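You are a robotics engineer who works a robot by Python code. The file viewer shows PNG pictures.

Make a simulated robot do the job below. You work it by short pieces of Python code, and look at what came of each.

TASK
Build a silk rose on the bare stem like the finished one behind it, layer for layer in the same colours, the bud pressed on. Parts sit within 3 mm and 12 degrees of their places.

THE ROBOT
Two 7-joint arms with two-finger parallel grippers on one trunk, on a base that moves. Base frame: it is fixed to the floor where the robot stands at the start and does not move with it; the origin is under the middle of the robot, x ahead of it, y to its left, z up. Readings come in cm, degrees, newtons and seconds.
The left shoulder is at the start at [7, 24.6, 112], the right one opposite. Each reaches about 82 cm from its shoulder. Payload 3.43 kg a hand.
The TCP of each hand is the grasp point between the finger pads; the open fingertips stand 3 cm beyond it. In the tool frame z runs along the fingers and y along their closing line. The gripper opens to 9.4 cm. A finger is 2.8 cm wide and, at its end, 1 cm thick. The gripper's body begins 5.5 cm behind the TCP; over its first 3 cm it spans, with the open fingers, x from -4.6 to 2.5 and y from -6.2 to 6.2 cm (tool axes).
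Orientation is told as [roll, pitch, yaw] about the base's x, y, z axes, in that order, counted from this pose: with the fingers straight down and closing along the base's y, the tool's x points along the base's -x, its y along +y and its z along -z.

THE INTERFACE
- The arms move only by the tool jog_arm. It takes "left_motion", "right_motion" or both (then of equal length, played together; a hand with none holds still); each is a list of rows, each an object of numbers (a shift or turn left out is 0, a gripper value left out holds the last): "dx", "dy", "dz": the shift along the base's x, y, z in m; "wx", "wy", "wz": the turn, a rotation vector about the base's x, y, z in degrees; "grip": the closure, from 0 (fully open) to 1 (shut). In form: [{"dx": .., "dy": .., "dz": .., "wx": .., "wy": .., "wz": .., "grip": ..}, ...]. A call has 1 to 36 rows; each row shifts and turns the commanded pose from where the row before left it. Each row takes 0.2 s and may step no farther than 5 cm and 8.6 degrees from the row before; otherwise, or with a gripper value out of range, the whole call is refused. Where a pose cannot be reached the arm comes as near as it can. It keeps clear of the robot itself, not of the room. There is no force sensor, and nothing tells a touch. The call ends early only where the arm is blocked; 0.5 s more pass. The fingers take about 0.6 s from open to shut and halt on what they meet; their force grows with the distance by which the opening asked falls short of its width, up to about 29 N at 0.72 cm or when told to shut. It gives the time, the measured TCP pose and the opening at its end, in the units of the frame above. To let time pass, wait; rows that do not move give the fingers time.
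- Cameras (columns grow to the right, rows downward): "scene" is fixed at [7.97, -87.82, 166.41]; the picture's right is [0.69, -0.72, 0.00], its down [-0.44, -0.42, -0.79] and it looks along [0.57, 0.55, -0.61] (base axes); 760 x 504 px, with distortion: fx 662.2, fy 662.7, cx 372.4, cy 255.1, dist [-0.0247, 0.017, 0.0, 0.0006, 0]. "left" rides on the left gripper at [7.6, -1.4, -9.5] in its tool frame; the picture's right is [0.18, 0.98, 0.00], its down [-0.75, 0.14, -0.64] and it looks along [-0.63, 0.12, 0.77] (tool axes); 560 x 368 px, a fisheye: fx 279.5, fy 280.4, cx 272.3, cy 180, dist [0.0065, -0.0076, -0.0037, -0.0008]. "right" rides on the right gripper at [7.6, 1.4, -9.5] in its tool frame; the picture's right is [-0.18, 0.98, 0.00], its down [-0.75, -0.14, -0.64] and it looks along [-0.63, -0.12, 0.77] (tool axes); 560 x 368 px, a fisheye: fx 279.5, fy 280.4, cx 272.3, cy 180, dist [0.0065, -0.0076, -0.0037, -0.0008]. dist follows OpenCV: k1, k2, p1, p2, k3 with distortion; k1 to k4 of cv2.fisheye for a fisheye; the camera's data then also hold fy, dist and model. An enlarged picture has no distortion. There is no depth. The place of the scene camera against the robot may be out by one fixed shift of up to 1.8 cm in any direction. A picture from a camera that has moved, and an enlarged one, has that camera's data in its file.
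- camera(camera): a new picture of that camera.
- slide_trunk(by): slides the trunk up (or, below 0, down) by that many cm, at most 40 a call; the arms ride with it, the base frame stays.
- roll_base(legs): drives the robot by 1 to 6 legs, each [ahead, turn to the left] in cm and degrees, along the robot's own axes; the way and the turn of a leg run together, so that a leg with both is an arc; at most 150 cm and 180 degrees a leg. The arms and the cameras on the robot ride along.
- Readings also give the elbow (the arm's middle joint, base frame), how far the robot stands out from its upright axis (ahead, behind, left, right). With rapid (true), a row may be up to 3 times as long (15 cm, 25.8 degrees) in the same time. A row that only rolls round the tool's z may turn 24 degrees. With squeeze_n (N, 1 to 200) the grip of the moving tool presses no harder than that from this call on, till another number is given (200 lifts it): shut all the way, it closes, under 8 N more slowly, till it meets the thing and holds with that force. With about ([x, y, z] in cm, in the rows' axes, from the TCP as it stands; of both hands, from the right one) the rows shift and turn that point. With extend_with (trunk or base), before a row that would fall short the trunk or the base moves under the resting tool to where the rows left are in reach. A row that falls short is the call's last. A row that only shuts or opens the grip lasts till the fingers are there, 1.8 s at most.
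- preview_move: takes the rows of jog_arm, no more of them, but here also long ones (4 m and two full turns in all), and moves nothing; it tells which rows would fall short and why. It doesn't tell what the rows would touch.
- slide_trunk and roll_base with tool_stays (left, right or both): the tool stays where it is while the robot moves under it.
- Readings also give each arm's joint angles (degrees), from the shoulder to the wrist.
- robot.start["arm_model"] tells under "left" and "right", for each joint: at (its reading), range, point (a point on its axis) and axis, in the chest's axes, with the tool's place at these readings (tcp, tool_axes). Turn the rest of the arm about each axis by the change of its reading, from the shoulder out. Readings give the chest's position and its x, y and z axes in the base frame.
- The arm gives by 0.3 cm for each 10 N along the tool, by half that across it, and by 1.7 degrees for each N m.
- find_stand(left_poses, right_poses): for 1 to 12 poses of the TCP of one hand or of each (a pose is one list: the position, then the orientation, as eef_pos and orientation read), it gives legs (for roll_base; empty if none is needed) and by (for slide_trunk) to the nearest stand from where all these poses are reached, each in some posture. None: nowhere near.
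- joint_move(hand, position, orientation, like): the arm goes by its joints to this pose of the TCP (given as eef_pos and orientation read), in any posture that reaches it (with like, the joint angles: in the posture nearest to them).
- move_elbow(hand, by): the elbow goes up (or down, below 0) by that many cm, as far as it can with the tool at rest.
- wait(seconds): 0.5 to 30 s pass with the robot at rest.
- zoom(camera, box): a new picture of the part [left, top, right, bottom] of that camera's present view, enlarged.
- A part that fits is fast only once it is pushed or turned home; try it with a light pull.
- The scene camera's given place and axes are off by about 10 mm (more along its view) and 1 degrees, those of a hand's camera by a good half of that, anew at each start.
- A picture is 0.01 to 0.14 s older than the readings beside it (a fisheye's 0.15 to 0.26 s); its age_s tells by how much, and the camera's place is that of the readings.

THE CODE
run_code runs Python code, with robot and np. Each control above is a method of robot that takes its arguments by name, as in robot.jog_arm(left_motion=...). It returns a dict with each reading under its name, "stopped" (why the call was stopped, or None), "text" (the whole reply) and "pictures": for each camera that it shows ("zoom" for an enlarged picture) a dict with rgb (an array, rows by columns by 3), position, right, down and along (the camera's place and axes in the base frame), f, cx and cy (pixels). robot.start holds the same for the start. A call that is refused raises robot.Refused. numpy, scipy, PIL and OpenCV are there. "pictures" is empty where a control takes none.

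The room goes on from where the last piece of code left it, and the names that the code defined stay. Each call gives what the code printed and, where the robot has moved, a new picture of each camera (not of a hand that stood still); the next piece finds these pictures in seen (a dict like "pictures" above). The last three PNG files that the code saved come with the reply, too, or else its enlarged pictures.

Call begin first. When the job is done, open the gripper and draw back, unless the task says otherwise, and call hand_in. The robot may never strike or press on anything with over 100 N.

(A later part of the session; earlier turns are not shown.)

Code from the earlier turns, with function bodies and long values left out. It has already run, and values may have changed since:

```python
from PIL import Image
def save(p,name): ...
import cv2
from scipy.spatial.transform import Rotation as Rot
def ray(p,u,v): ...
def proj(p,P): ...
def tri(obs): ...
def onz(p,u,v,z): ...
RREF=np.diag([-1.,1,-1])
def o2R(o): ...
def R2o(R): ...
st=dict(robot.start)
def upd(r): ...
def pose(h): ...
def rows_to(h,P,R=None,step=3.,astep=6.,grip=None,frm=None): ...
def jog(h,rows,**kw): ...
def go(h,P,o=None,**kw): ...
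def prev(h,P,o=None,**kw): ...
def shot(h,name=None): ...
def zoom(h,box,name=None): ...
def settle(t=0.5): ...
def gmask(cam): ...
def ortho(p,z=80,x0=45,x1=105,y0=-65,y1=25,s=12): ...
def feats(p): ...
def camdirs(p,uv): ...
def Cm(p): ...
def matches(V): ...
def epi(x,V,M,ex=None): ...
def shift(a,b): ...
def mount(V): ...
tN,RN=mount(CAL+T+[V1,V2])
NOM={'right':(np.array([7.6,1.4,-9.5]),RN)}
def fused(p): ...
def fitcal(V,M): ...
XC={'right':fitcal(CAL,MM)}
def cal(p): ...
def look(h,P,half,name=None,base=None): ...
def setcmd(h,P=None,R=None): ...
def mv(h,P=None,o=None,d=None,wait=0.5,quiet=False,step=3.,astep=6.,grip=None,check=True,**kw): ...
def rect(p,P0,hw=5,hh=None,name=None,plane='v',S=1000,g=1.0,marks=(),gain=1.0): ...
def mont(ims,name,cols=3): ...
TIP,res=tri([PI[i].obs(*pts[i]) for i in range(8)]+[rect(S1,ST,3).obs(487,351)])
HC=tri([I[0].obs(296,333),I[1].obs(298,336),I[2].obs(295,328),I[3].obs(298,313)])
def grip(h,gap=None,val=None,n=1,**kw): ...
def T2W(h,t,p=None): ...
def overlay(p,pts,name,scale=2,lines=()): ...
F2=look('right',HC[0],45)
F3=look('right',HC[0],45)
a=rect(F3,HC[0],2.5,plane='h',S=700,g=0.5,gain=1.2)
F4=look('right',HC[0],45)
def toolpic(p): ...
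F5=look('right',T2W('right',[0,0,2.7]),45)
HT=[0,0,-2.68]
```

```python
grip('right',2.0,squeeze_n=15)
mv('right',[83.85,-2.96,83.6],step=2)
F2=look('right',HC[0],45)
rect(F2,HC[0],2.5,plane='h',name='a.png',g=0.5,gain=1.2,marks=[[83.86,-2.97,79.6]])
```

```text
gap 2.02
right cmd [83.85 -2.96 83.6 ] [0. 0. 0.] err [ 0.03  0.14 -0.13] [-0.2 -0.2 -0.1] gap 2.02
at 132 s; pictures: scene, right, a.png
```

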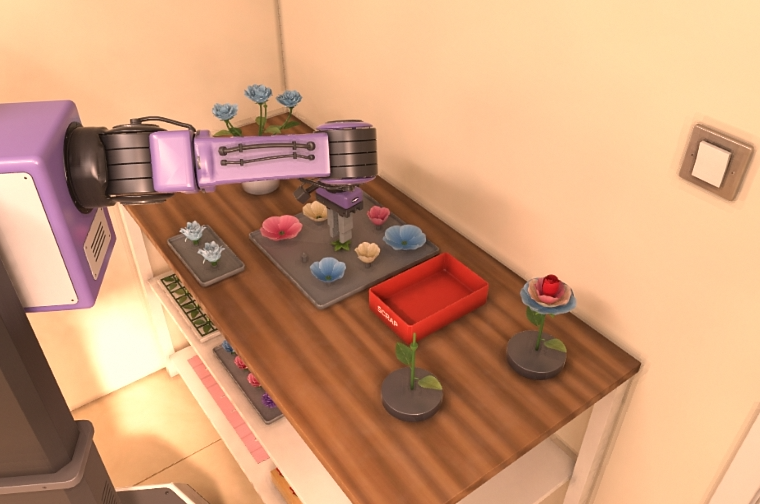

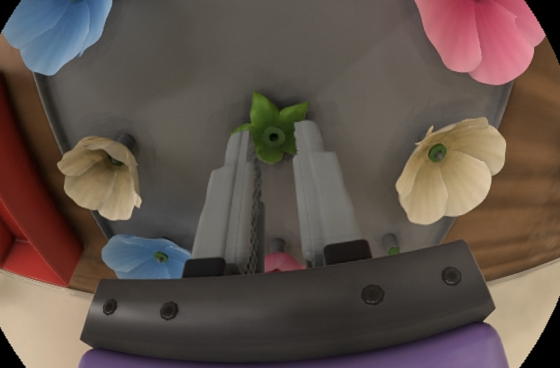

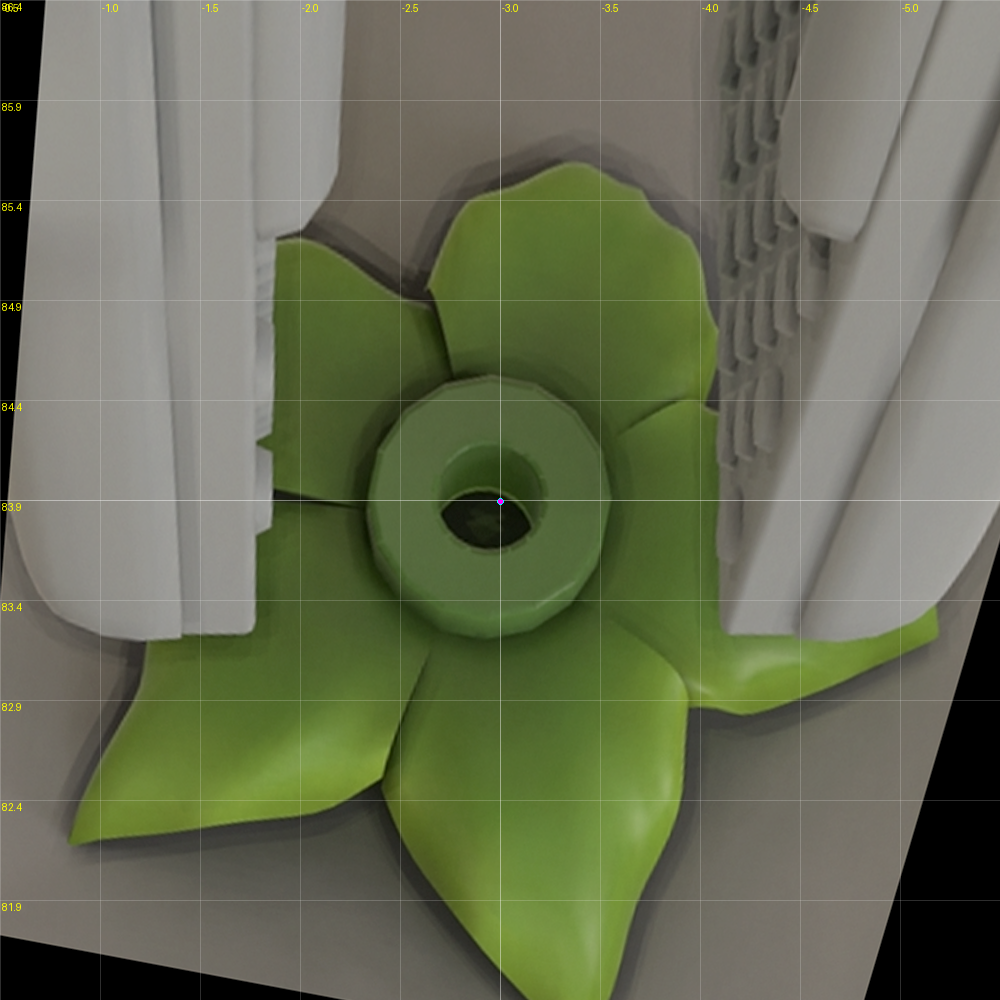

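```python
def track(a,b,box):
    x0,y0,x1,y1=box;ga=cv2.cvtColor(a['rgb'],cv2.COLOR_RGB2GRAY).astype('float32');gb=cv2.cvtColor(b['rgb'],cv2.COLOR_RGB2GRAY).astype('float32')
    m=cv2.matchTemplate(gb,ga[y0:y1,x0:x1],cv2.TM_CCOEFF_NORMED);_,mx,_,(u,v)=cv2.minMaxLoc(m)
    def sub(l,c,r): return 0.5*(l-r)/(l-2*c+r)
    try: du=sub(m[v,u-1],m[v,u],m[v,u+1]);dv=sub(m[v-1,u],m[v,u],m[v+1,u])
    except Exception: du=dv=0
    return np.array([u+du-x0,v+dv-y0]),mx
mv('right',[83.85,-2.96,82.4],step=0.5)
Z0=zoom('scene',[305,205,385,258])
for z in (82.2,82.05,81.9):
    mv('right',[83.85,-2.96,z]);Z=zoom('scene',[305,205,385,258],'b.png')
    print('finger',track(Z0,Z,(300,70,480,190)),'leaf',track(Z0,Z,(270,400,320,450)))
F3=look('right',HC[0],45)
rect(toolpic(F3),[0,0,-2.4],2.5,plane='h',g=0.5,gain=1.4,name='a.png')
```

```text
right cmd [83.85 -2.96 82.4 ] [0. 0. 0.] err [0.13 0.09 0.08] [-0.2 -0.2 -0.1] gap 2.02
right cmd [83.85 -2.96 82.2 ] [0. 0. 0.] err [ 0.09  0.07 -0.01] [-0.2 -0.2 -0.1] gap 2.02
finger (array([0.45, 7.83], dtype=float32), 0.994208574295044) leaf (array([-0.,  0.], dtype=float32), 0.9981696009635925)
right cmd [83.85 -2.96 82.05] [0. 0. 0.] err [0.15 0.02 0.11] [-0.2 -0.2 -0.1] gap 2.01
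finger (array([4.23, 9.2 ], dtype=float32), 0.995083212852478) leaf (array([0.48, 0.27], dtype=float32), 0.9899274706840515)
right cmd [83.85 -2.96 81.9 ] [0. 0. 0.] err [0.05 0.07 0.25] [ 0.1 -0.3  0. ] gap 2.01
finger (array([ 3.78, 10.56], dtype=float32), 0.991377592086792) leaf (array([-0.02,  0.56], dtype=float32), 0.9884983897209167)
at 137 s; pictures: scene, right, b.png, a.png
```

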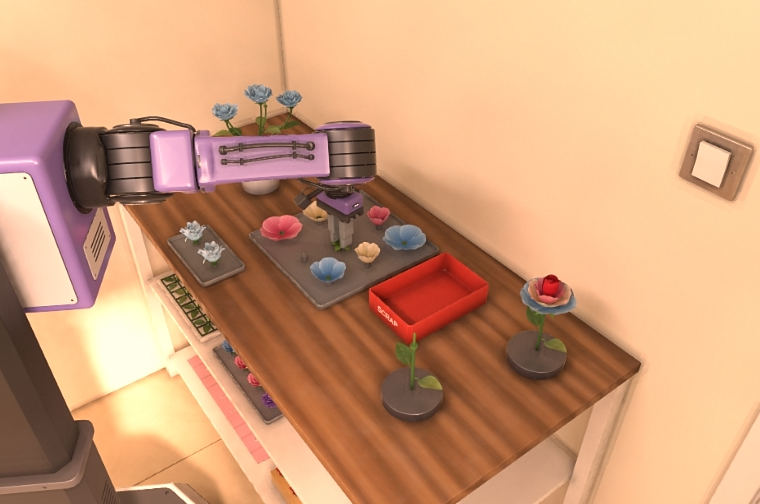

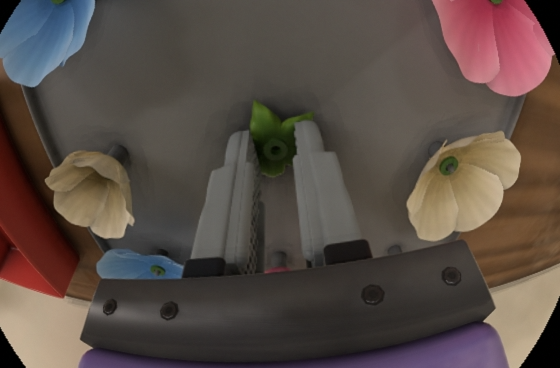

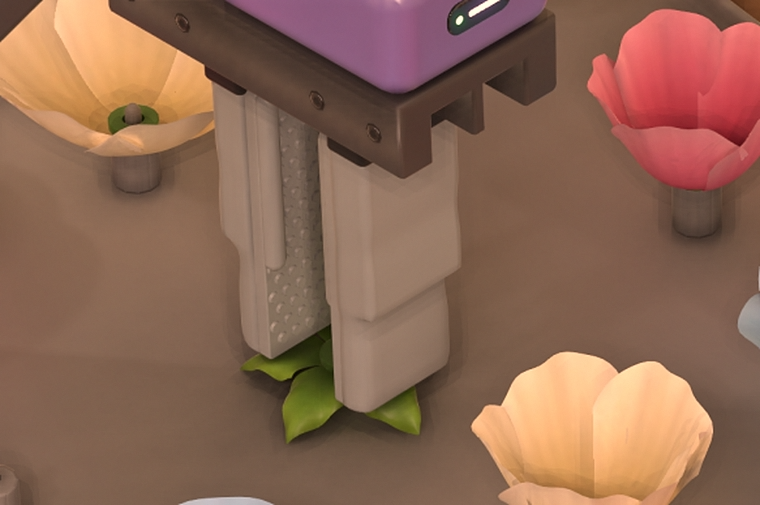

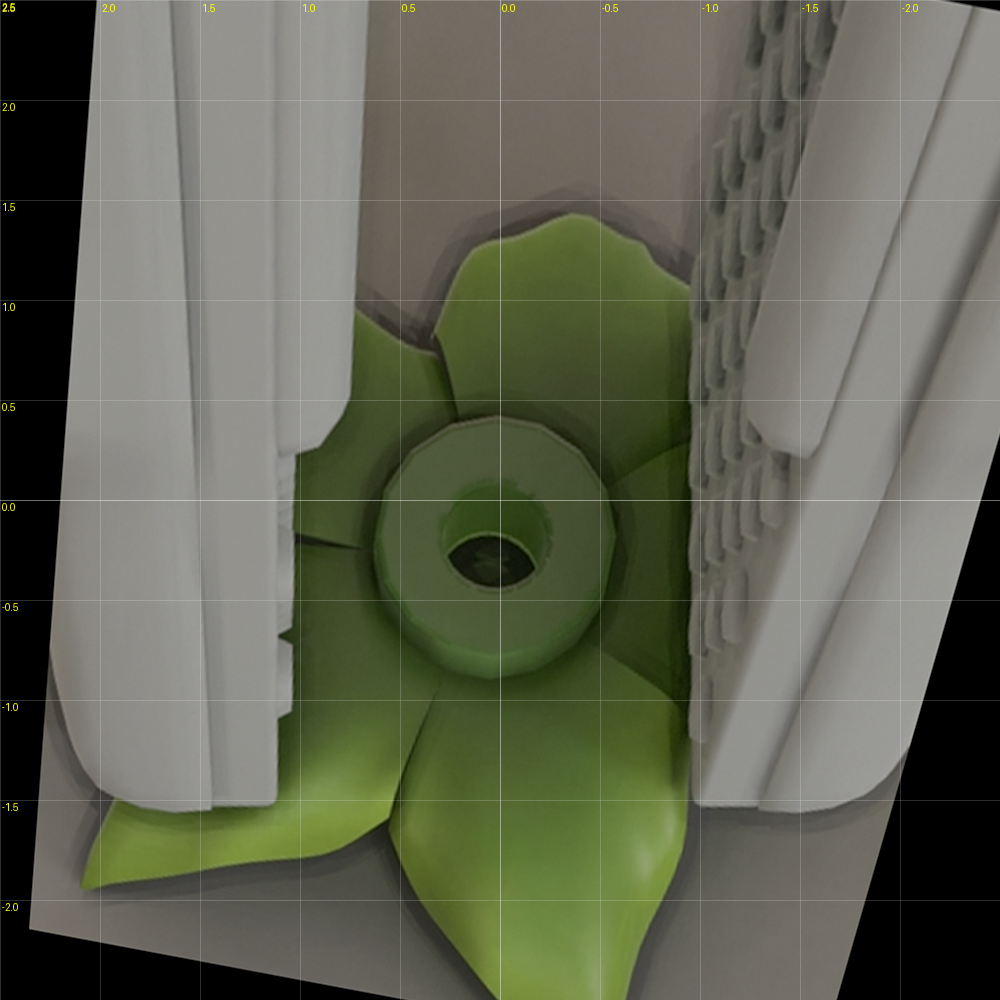

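```python
mv('right',[83.85,-2.96,82.05]);Z=zoom('scene',[305,205,385,258]);print('finger',track(Z0,Z,(300,70,480,190)))
grip('right',val=1,squeeze_n=5);settle(1);print(st['right_finger_gap'])
F4=look('right',HC[0],45)
mv('right',d=[0,0,1.0],step=0.3)
F5=look('right',T2W('right',[0,0,2.7]),45)
HT=[0,0,-2.55]
mont([rect(toolpic(p),HT,2.5,plane='h',S=700,g=0.5,gain=1.4) for p in (F4,F5)],'a.png',2)
Z=zoom('scene',[305,205,385,258],'c.png')
```

```text
right cmd [83.85 -2.96 82.05] [0. 0. 0.] err [0.01 0.04 0.11] [ 0.  -0.4  0.1] gap 2.01
finger (array([ 3.6 , 11.72], dtype=float32), 0.9914577007293701)
gap 1.11
1.11
right cmd [83.85 -2.96 83.05] [0. 0. 0.] err [-0.05 -0.04  0.07] [-0.1 -0.4 -0. ] gap 1.11
at 142 s; pictures: scene, right, a.png, c.png
```

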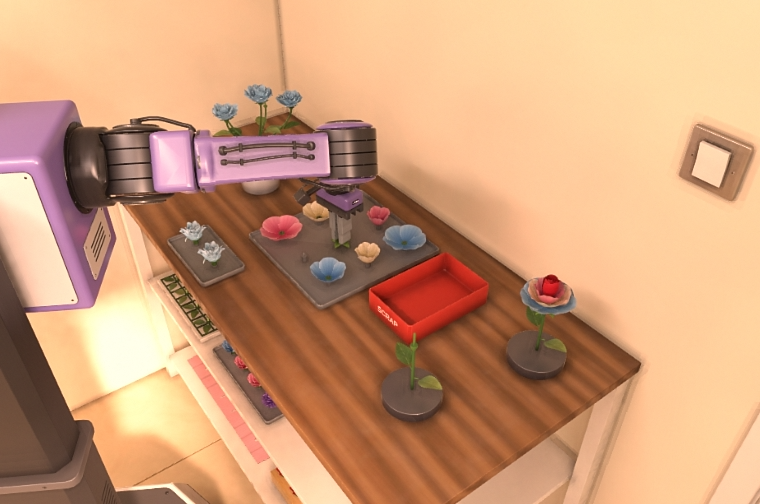

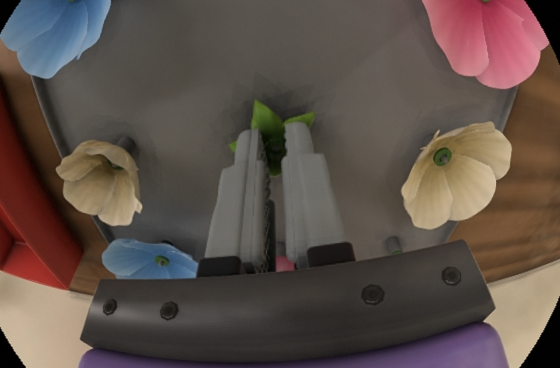

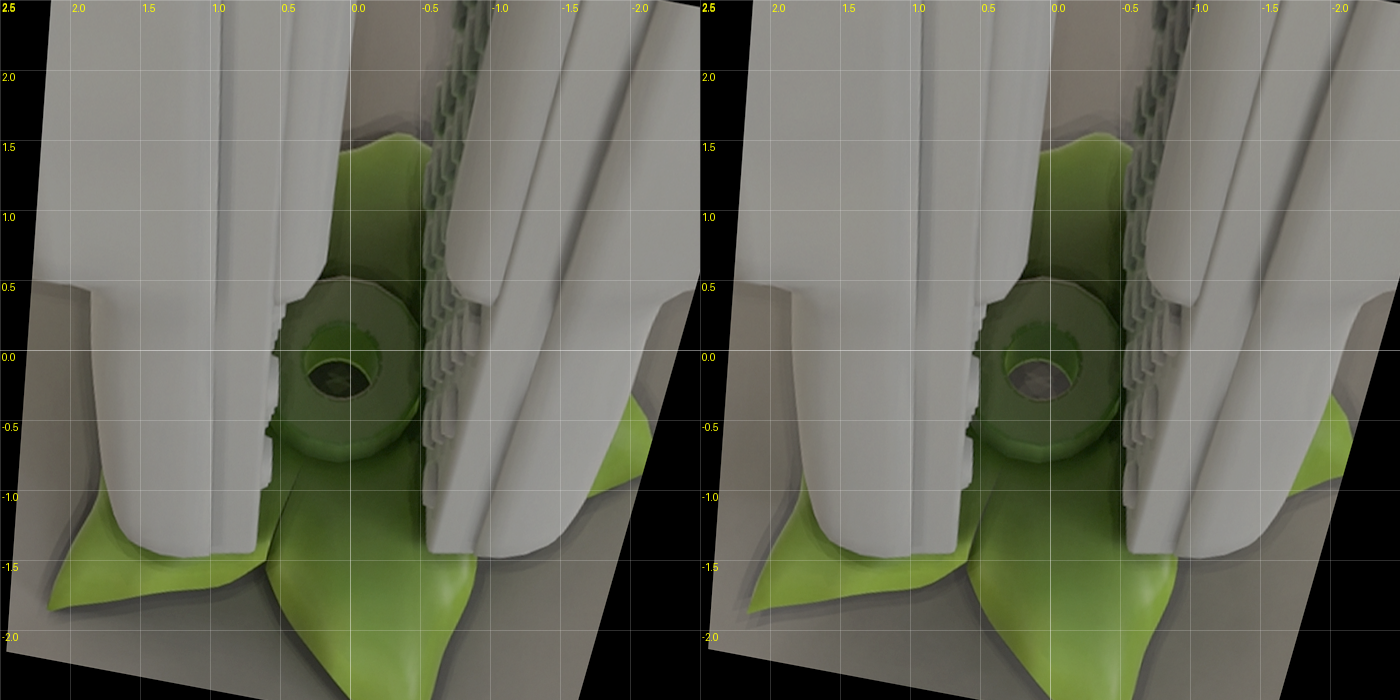

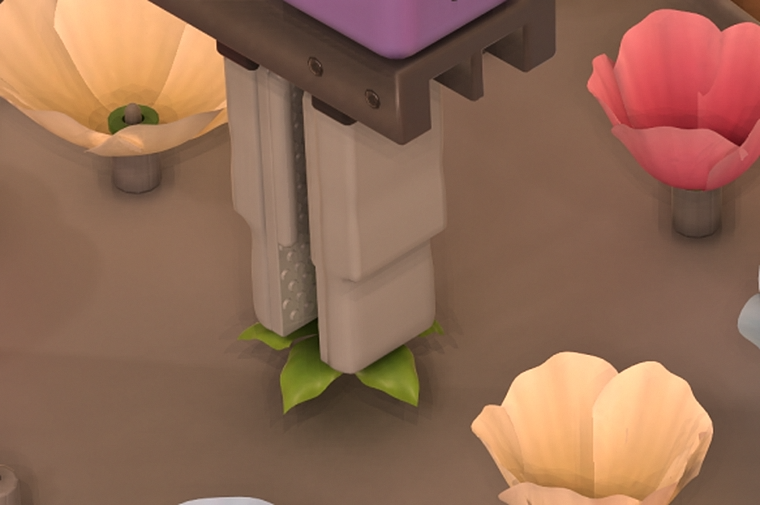

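```python
mv('right',[83.85,-2.96,92],step=1.5)
mv('right',[78,-15,102],[0,0,15],step=1.5,astep=3);print(st['right_elbow'])
mv('right',[68,-33,102],[0,0,35],step=1.5,astep=3);print(st['right_elbow'])
mv('right',[62.9,-42.1,101],[0,0,52],step=1.5,astep=3);print(st['right_elbow'],st['right_joint angles'])
F6=look('right',T2W('right',[0,0,4.5]),45)
mont([rect(toolpic(F6),HT,2.5,plane='h',S=700,g=0.5,gain=1.4),rect(F6,TIP,2.5,plane='h',S=700,g=0.5,gain=1.4)],'a.png',2)
Z=zoom('scene',[374,300,454,353],'c.png')
```

```text
right cmd [83.85 -2.96 92.  ] [0. 0. 0.] err [-0.17 -0.06  0.05] [-0.1 -0.4 -0. ] gap 1.11
right cmd [ 78. -15. 102.] [ 0.  0. 15.] err [ 0.02 -0.02  0.21] [-0.02 -0.32 -0.1 ] gap 1.11
[52.37, -36.55, 125.06]
NOT MOVED right hand would fall short: row 10, 11, 12, 13, 14 (row 10: joint 2 at its end (1 is at the shoulder); short by 0.5 cm and 0.0 degrees; another posture of the arm reaches the last pose; with extend_with the robot looks for a place from which the rows are in reach)
Traceback (most recent call last):
  File "code32", line 4, in <module>
    mv('right',[68,-33,102],[0,0,35],step=1.5,astep=3);print(st['right_elbow'])
    ~~^^^^^^^^^^^^^^^^^^^^^^^^^^^^^^^^^^^^^^^^^^^^^^^^
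  File "code15", line 26, in mv
    if 'every row is in reach' not in t: print('NOT MOVED',t); raise RuntimeError('unreachable')
                                                               ^^^^^^^^^^^^^^^^^^^^^^^^^^^^^^^^^
RuntimeError: unreachable
at 147 s; pictures: scene, right
```

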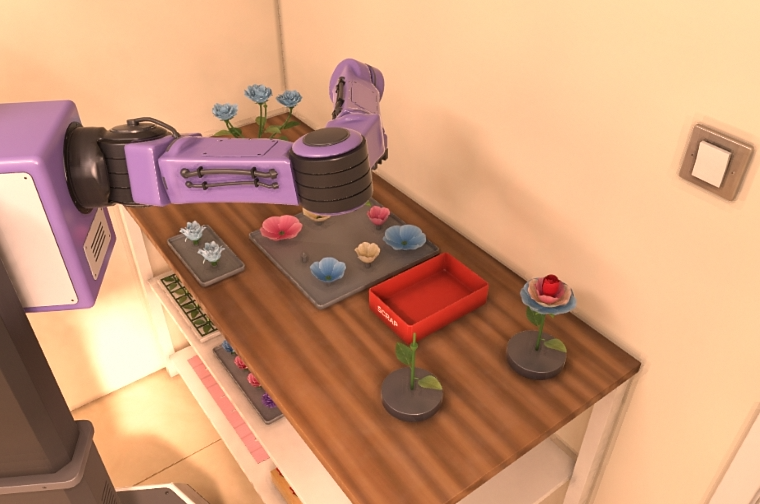

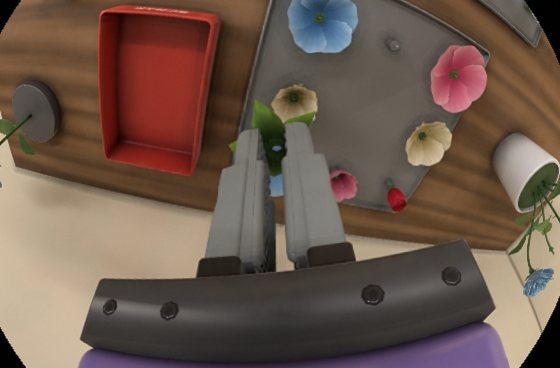

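```python
r=upd(robot.roll_base(legs=[[0,-50]],tool_stays='right'));settle();setcmd('right');setcmd('left')
print(st['robot x, y, heading'],st['right_eef_pos'],st['right_orientation'],st['right_elbow'],st['right_joint angles'],st['right_finger_gap'])
mv('right',[68,-33,102],[0,0,35],step=1.5,astep=3);print(st['right_elbow'])
mv('right',[62.9,-42.1,101],[0,0,52],step=1.5,astep=3);print(st['right_elbow'],st['right_joint angles'])
F6=look('right',T2W('right',[0,0,4.5]),45)
mont([rect(toolpic(F6),HT,2.5,plane='h',S=700,g=0.5,gain=1.4),rect(F6,TIP,2.5,plane='h',S=700,g=0.5,gain=1.4)],'a.png',2)
Z=zoom('scene',[374,300,454,353],'c.png')
```

```text
[16.92, 0.09, -0.4] [77.78, -15.48, 102.14] [0.1, -0.2, 14.4] [50.52, -34.6, 116.75] [78.9, 25.3, 108.7, 68.8, -61.9, -122.6, 68.2] 1.11
right cmd [ 68. -33. 102.] [ 0.  0. 35.] err [ 0.14 -0.12  0.13] [-0.03  0.22 -0.1 ] gap 1.11
[39.14, -49.24, 115.85]
right cmd [ 62.9 -42.1 101. ] [ 0.  0. 52.] err [ 0.02 -0.02 -0.07] [ 0.03  0.36 -0.4 ] gap 1.11
[31.1, -52.53, 117.69] [59.0, 78.5, 123.4, 104.3, -56.1, -116.1, 10.4]
at 162 s; pictures: scene, right, left, a.png, c.png
```

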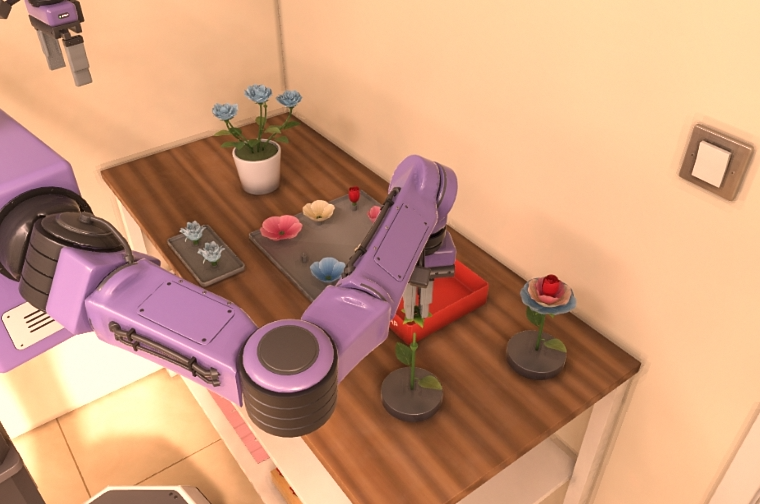

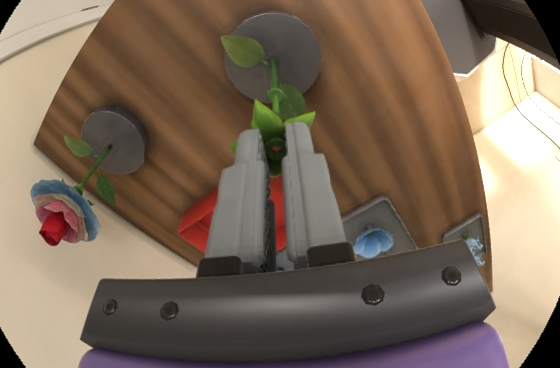

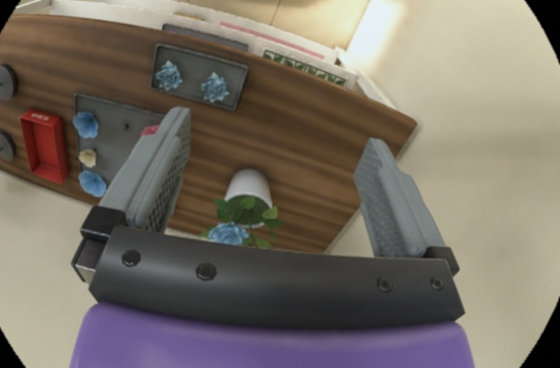

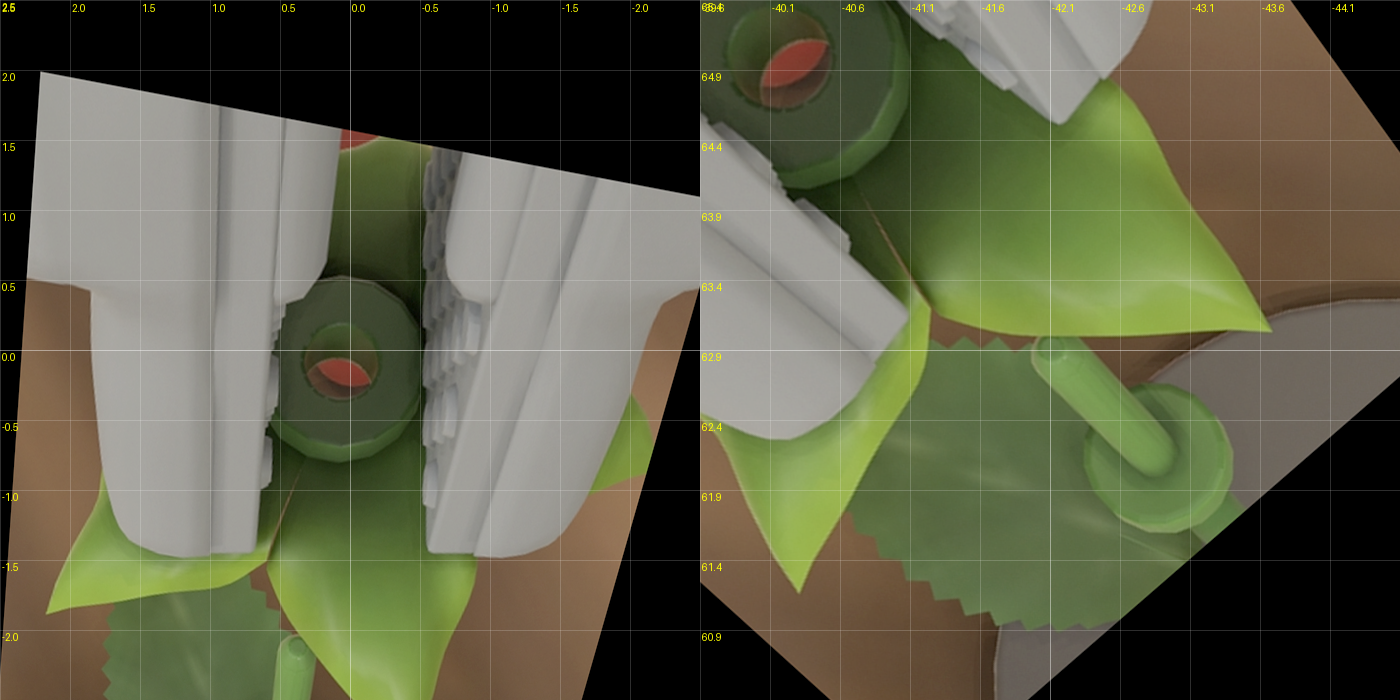

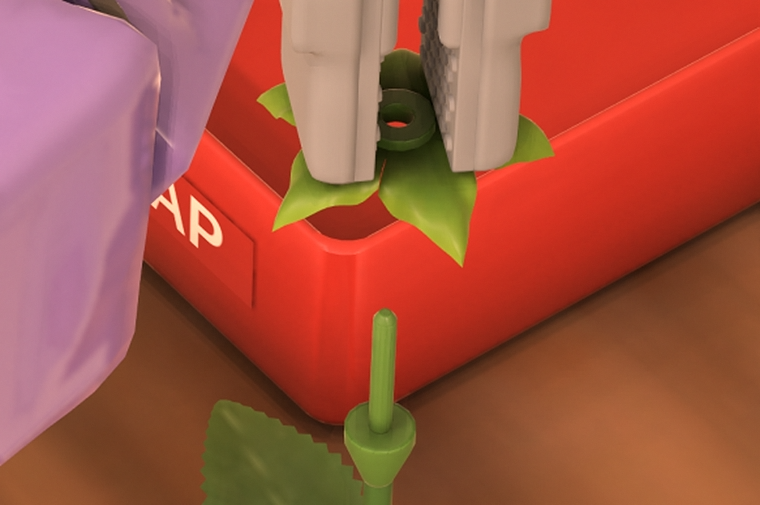

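```python
mv('right',[62.9,-42.06,98.5],step=0.7)
mv('right',[62.9,-42.06,97.1],step=0.4)
def chk(name='a.png',HTz=-2.55,hw=1.2,box=[384,312,444,352]):
    F=look('right',T2W('right',[0,0,-HTz]),40)
    tp=toolpic(F);P,R=F['tcp'];tipT=RREF@R.T@(TIP-P);print('tip in tool',tipT)
    a=rect(tp,[0,0,HTz],hw,plane='h',S=700,g=0.2,gain=1.6,marks=[tipT])
    Z=zoom('scene',box);b=Image.fromarray(Z['rgb']).crop((127,0,632,505)).resize((700,700),Image.LANCZOS)
    mont([a,b],name,2);return F,Z
F7,Z7=chk()
```

```text
right cmd [ 62.9  -42.06  98.5 ] [ 0.  0. 52.] err [-0.06 -0.12  0.01] [ 0.03  0.36 -0.4 ] gap 1.11
right cmd [ 62.9  -42.06  97.1 ] [ 0.  0. 52.] err [-0.03 -0.05  0.18] [ 0.11  0.3  -0.3 ] gap 1.11
tip in tool [ 0.01  0.   -3.34]
at 166 s; pictures: scene, right, a.png
```

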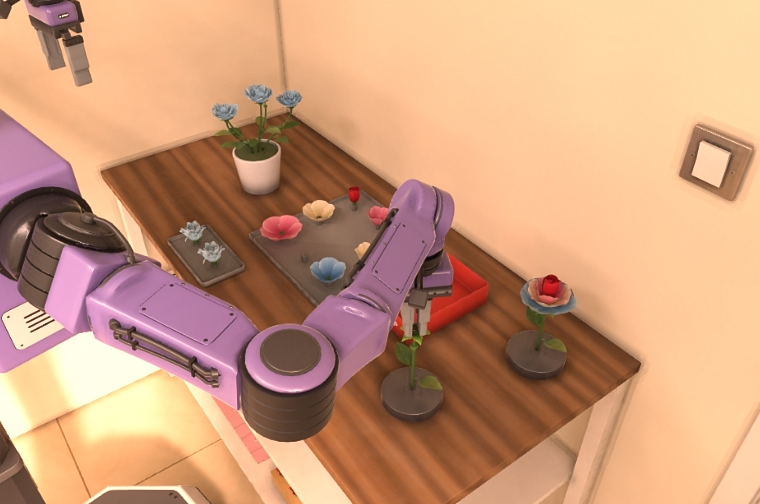

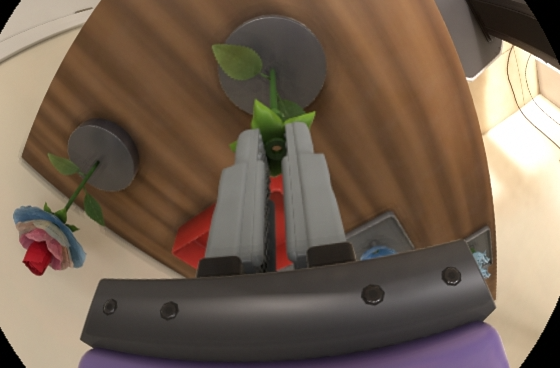

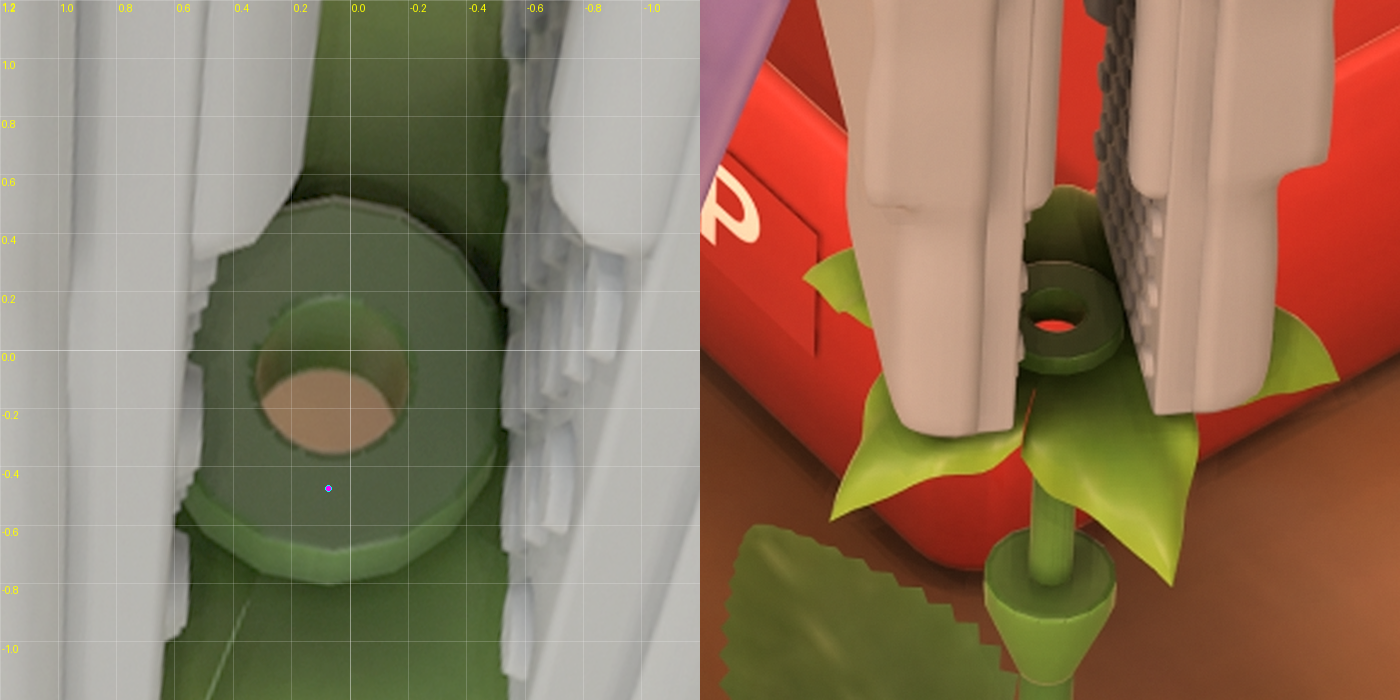

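```python
mv('right',[62.92,-42.04,96.8],step=0.4)
F7,Z7=chk()
```

```text
right cmd [ 62.92 -42.04  96.8 ] [ 0.  0. 52.] err [-0.07 -0.02  0.14] [ 0.11  0.3  -0.3 ] gap 1.11
tip in tool [-0.02 -0.04 -3.  ]
at 167 s; pictures: scene, right, a.png
```

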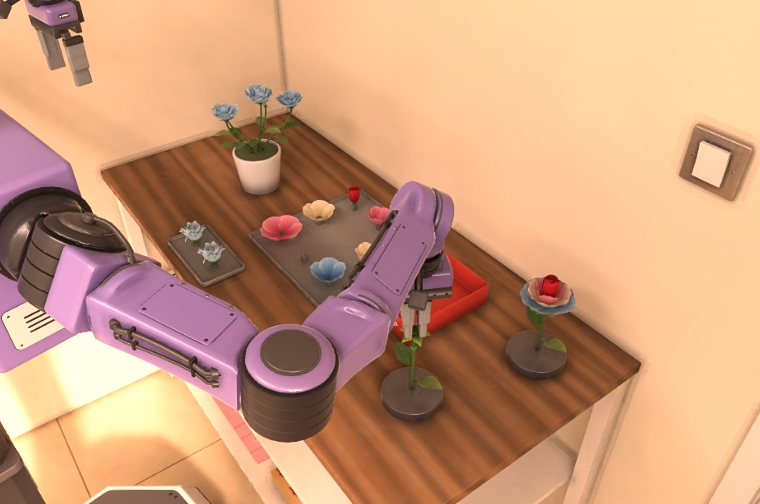

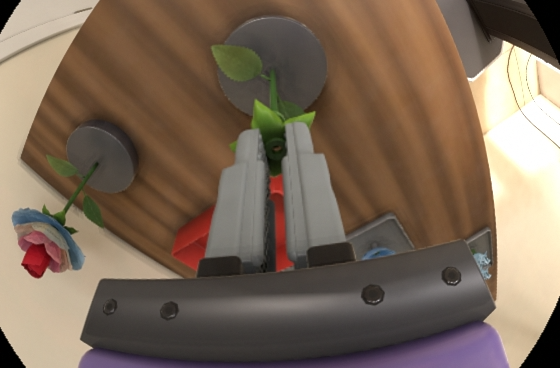

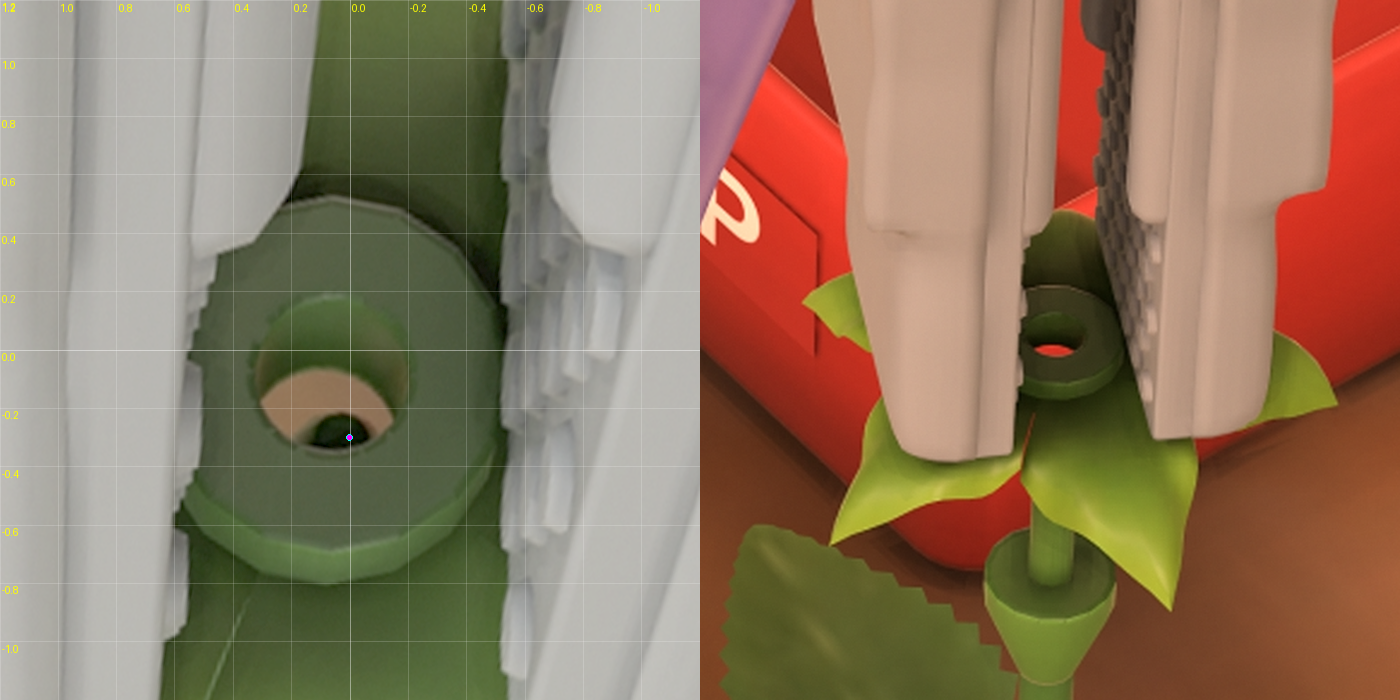

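```python
mv('right',[62.97,-42.06,96.3],step=0.2)
F7,Z7=chk()
```

```text
right cmd [ 62.97 -42.06  96.3 ] [ 0.  0. 52.] err [-0.04 -0.11  0.1 ] [ 0.03  0.36 -0.3 ] gap 1.11
tip in tool [ 0.02  0.09 -2.46]
at 168 s; pictures: scene, right, a.png
```

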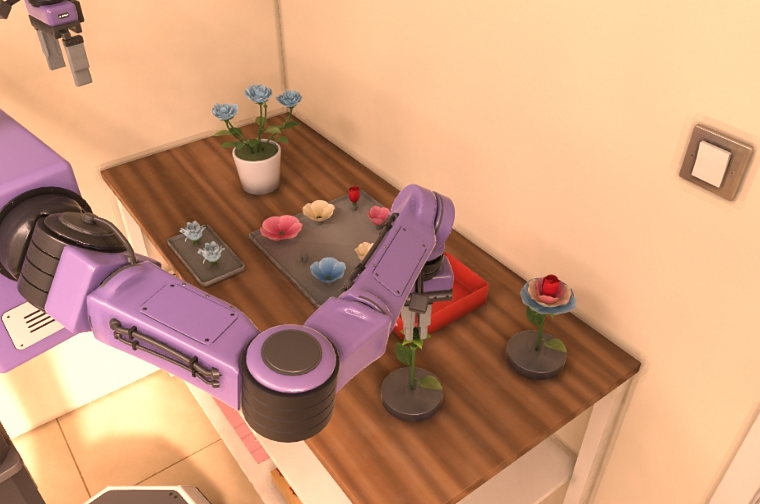

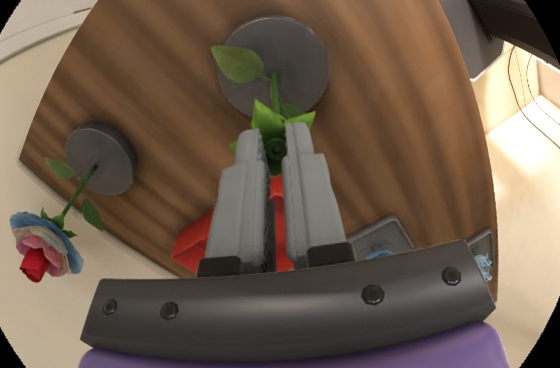

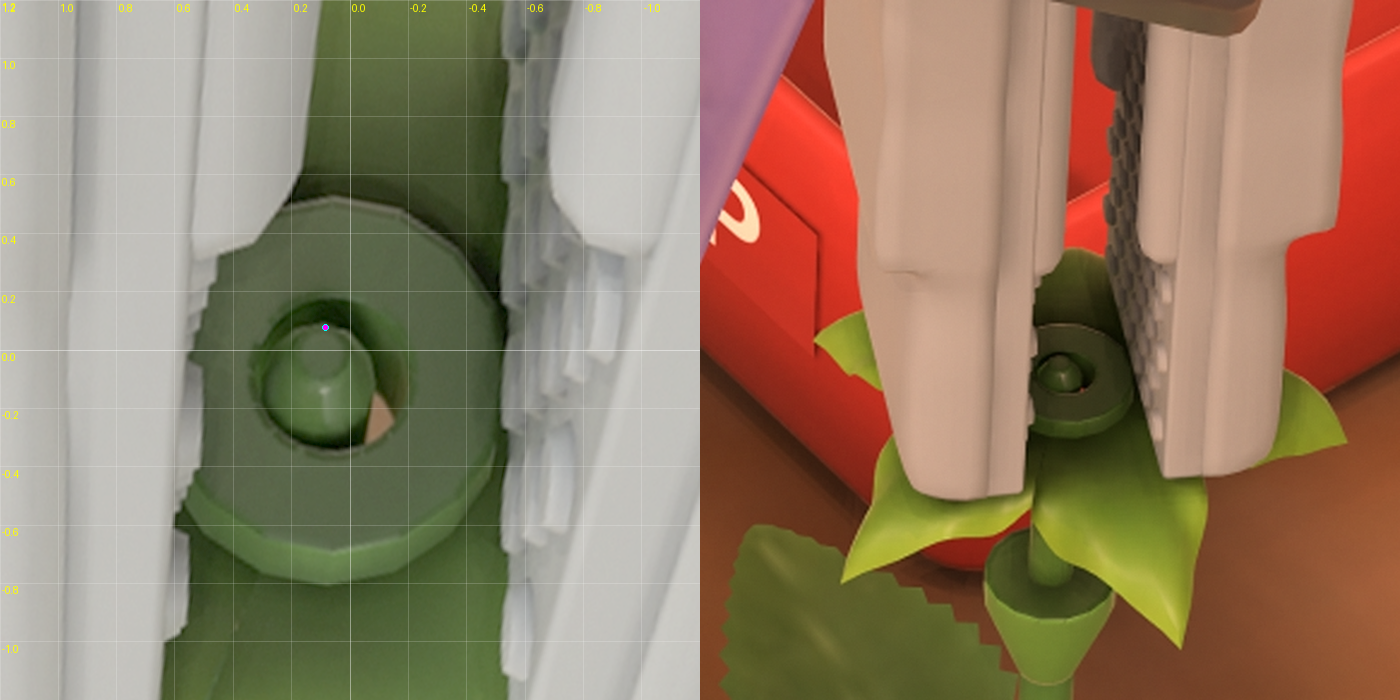

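```python
mv('right',[62.95,-42.05,94.25],step=0.3)
F7,Z7=chk()
grip('right',2.5)
mv('right',d=[0,0,4],step=1)
mv('right',d=[0,0,4],step=2)
Z=zoom('scene',[374,315,454,368],'c.png')
```

```text
right cmd [ 62.95 -42.05  94.25] [ 0.  0. 52.] err [ 0.2  -0.05  0.06] [ 0.03  0.36 -0.3 ] gap 1.11
tip in tool [-0.18  0.23 -0.37]
gap 2.52
right cmd [ 62.95 -42.05  98.25] [ 0.  0. 52.] err [ 0.19 -0.17  0.06] [ 0.03  0.36 -0.3 ] gap 2.52
right cmd [ 62.95 -42.05 102.25] [ 0.  0. 52.] err [ 0.11 -0.18  0.07] [ 0.03  0.36 -0.3 ] gap 2.52
at 175 s; pictures: scene, right, a.png, c.png
```

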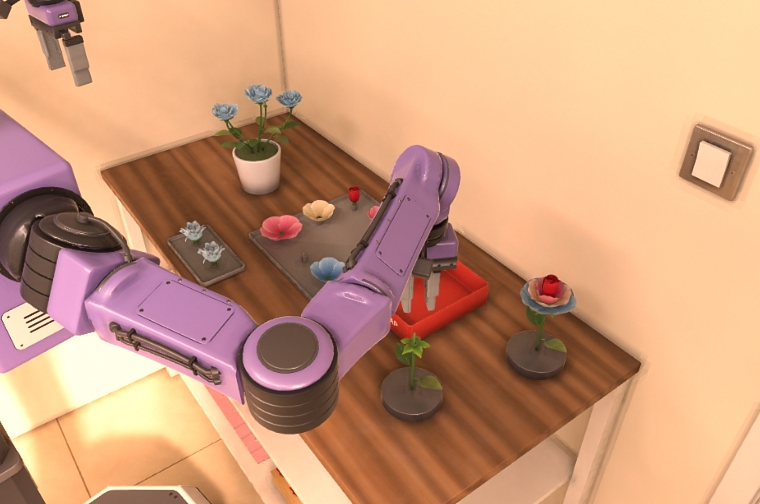

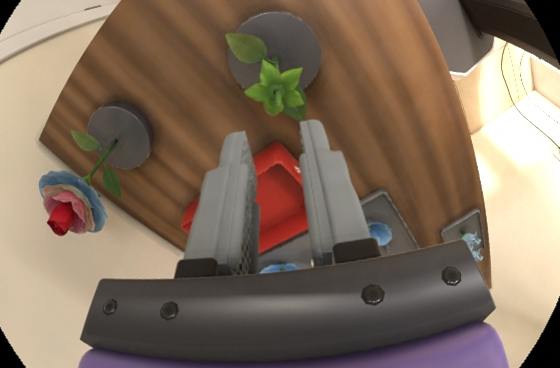

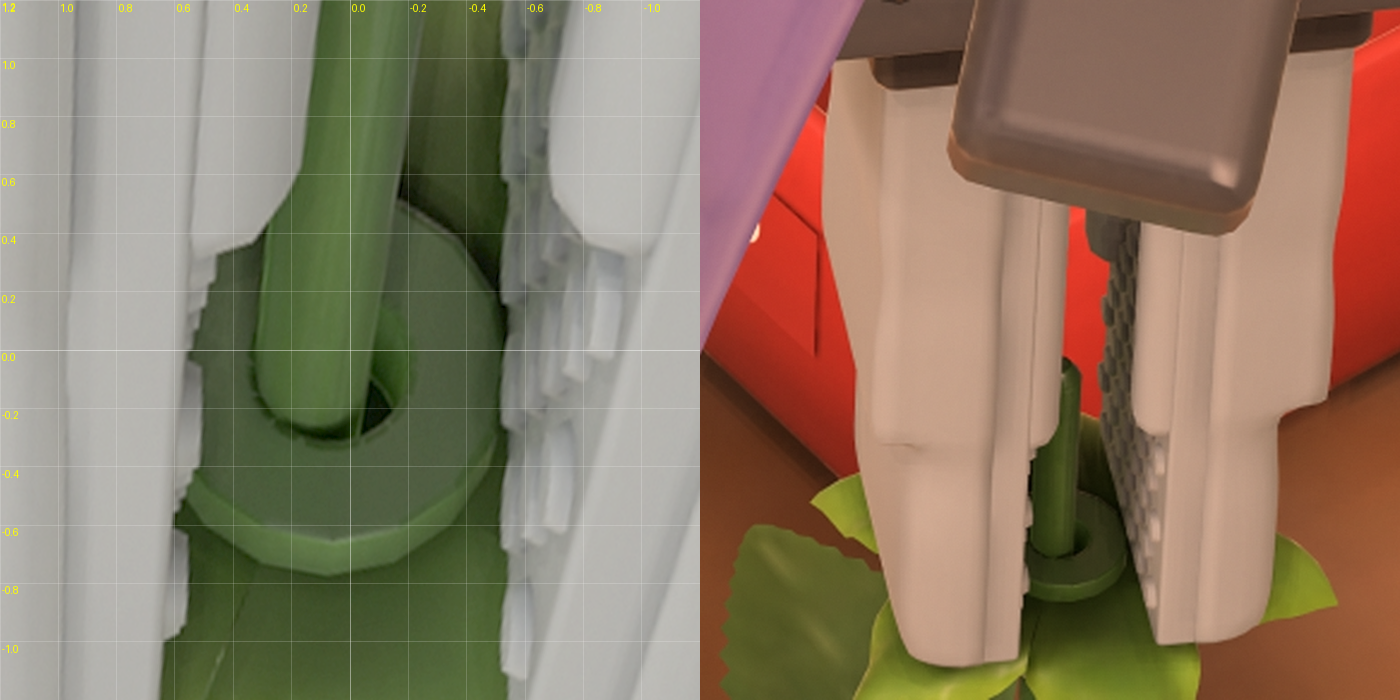

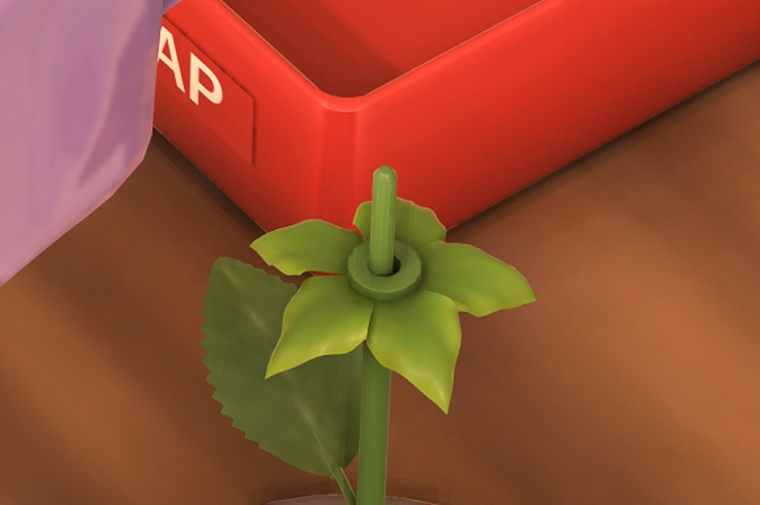

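```python
def to_tray(turn=45):
    mv('right',[78,-15,105],[0,0,10],quiet=True)
    h=st['robot x, y, heading'][2]
    upd(robot.roll_base(legs=[[0,turn-h]],tool_stays='right'));settle();setcmd('right');setcmd('left')
    print(st['robot x, y, heading'],st['right_eef_pos'],st['right_orientation'],st['right_elbow'],st['right_joint angles'],st['right_finger_gap'])
def to_stem():
    h=st['robot x, y, heading'][2]
    upd(robot.roll_base(legs=[[0,-h]],tool_stays='right'));settle();setcmd('right');setcmd('left')
    print(st['robot x, y, heading'],st['right_eef_pos'],st['right_orientation'],st['right_elbow'],st['right_joint angles'],st['right_finger_gap'])
grip('right',val=0,squeeze_n=30)
to_tray()
B=np.array([92.35,-13.73,81.7])
BV=[]
for P,o in [([93,-13.7,94],[0,0,0]),([92.4,-13,93],[0,0,90]),([92.4,-14.5,93],[0,0,-80])]:
    mv('right',P,o);BV.append(look('right',B,66))
mont([rect(p,B,5.5,plane='h',S=770,g=1,gain=1.2) for p in BV],'a.png',2)
```

```text
gap 9.38
[16.84, -0.04, 44.2] [77.68, -15.81, 105.13] [0.3, 0.0, 9.2] [53.04, -38.37, 122.96] [76.3, 112.3, 106.4, 114.3, -47.5, -111.0, 73.8] 9.38
right cmd [ 93.  -13.7  94. ] [0. 0. 0.] err [ 0.04  0.28 -0.04] [ 0.  -0.1  0. ] gap 9.38
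right cmd [ 92.4 -13.   93. ] [ 0.  0. 90.] err [ 0.2   0.18 -0.15] [-0.   0.2  0.2] gap 9.38
right cmd [ 92.4 -14.5  93. ] [  0.   0. -80.] err [ 0.13  0.22 -0.14] [0.08 0.12 0.1 ] gap 9.38
at 200 s; pictures: scene, right, left, a.png
```

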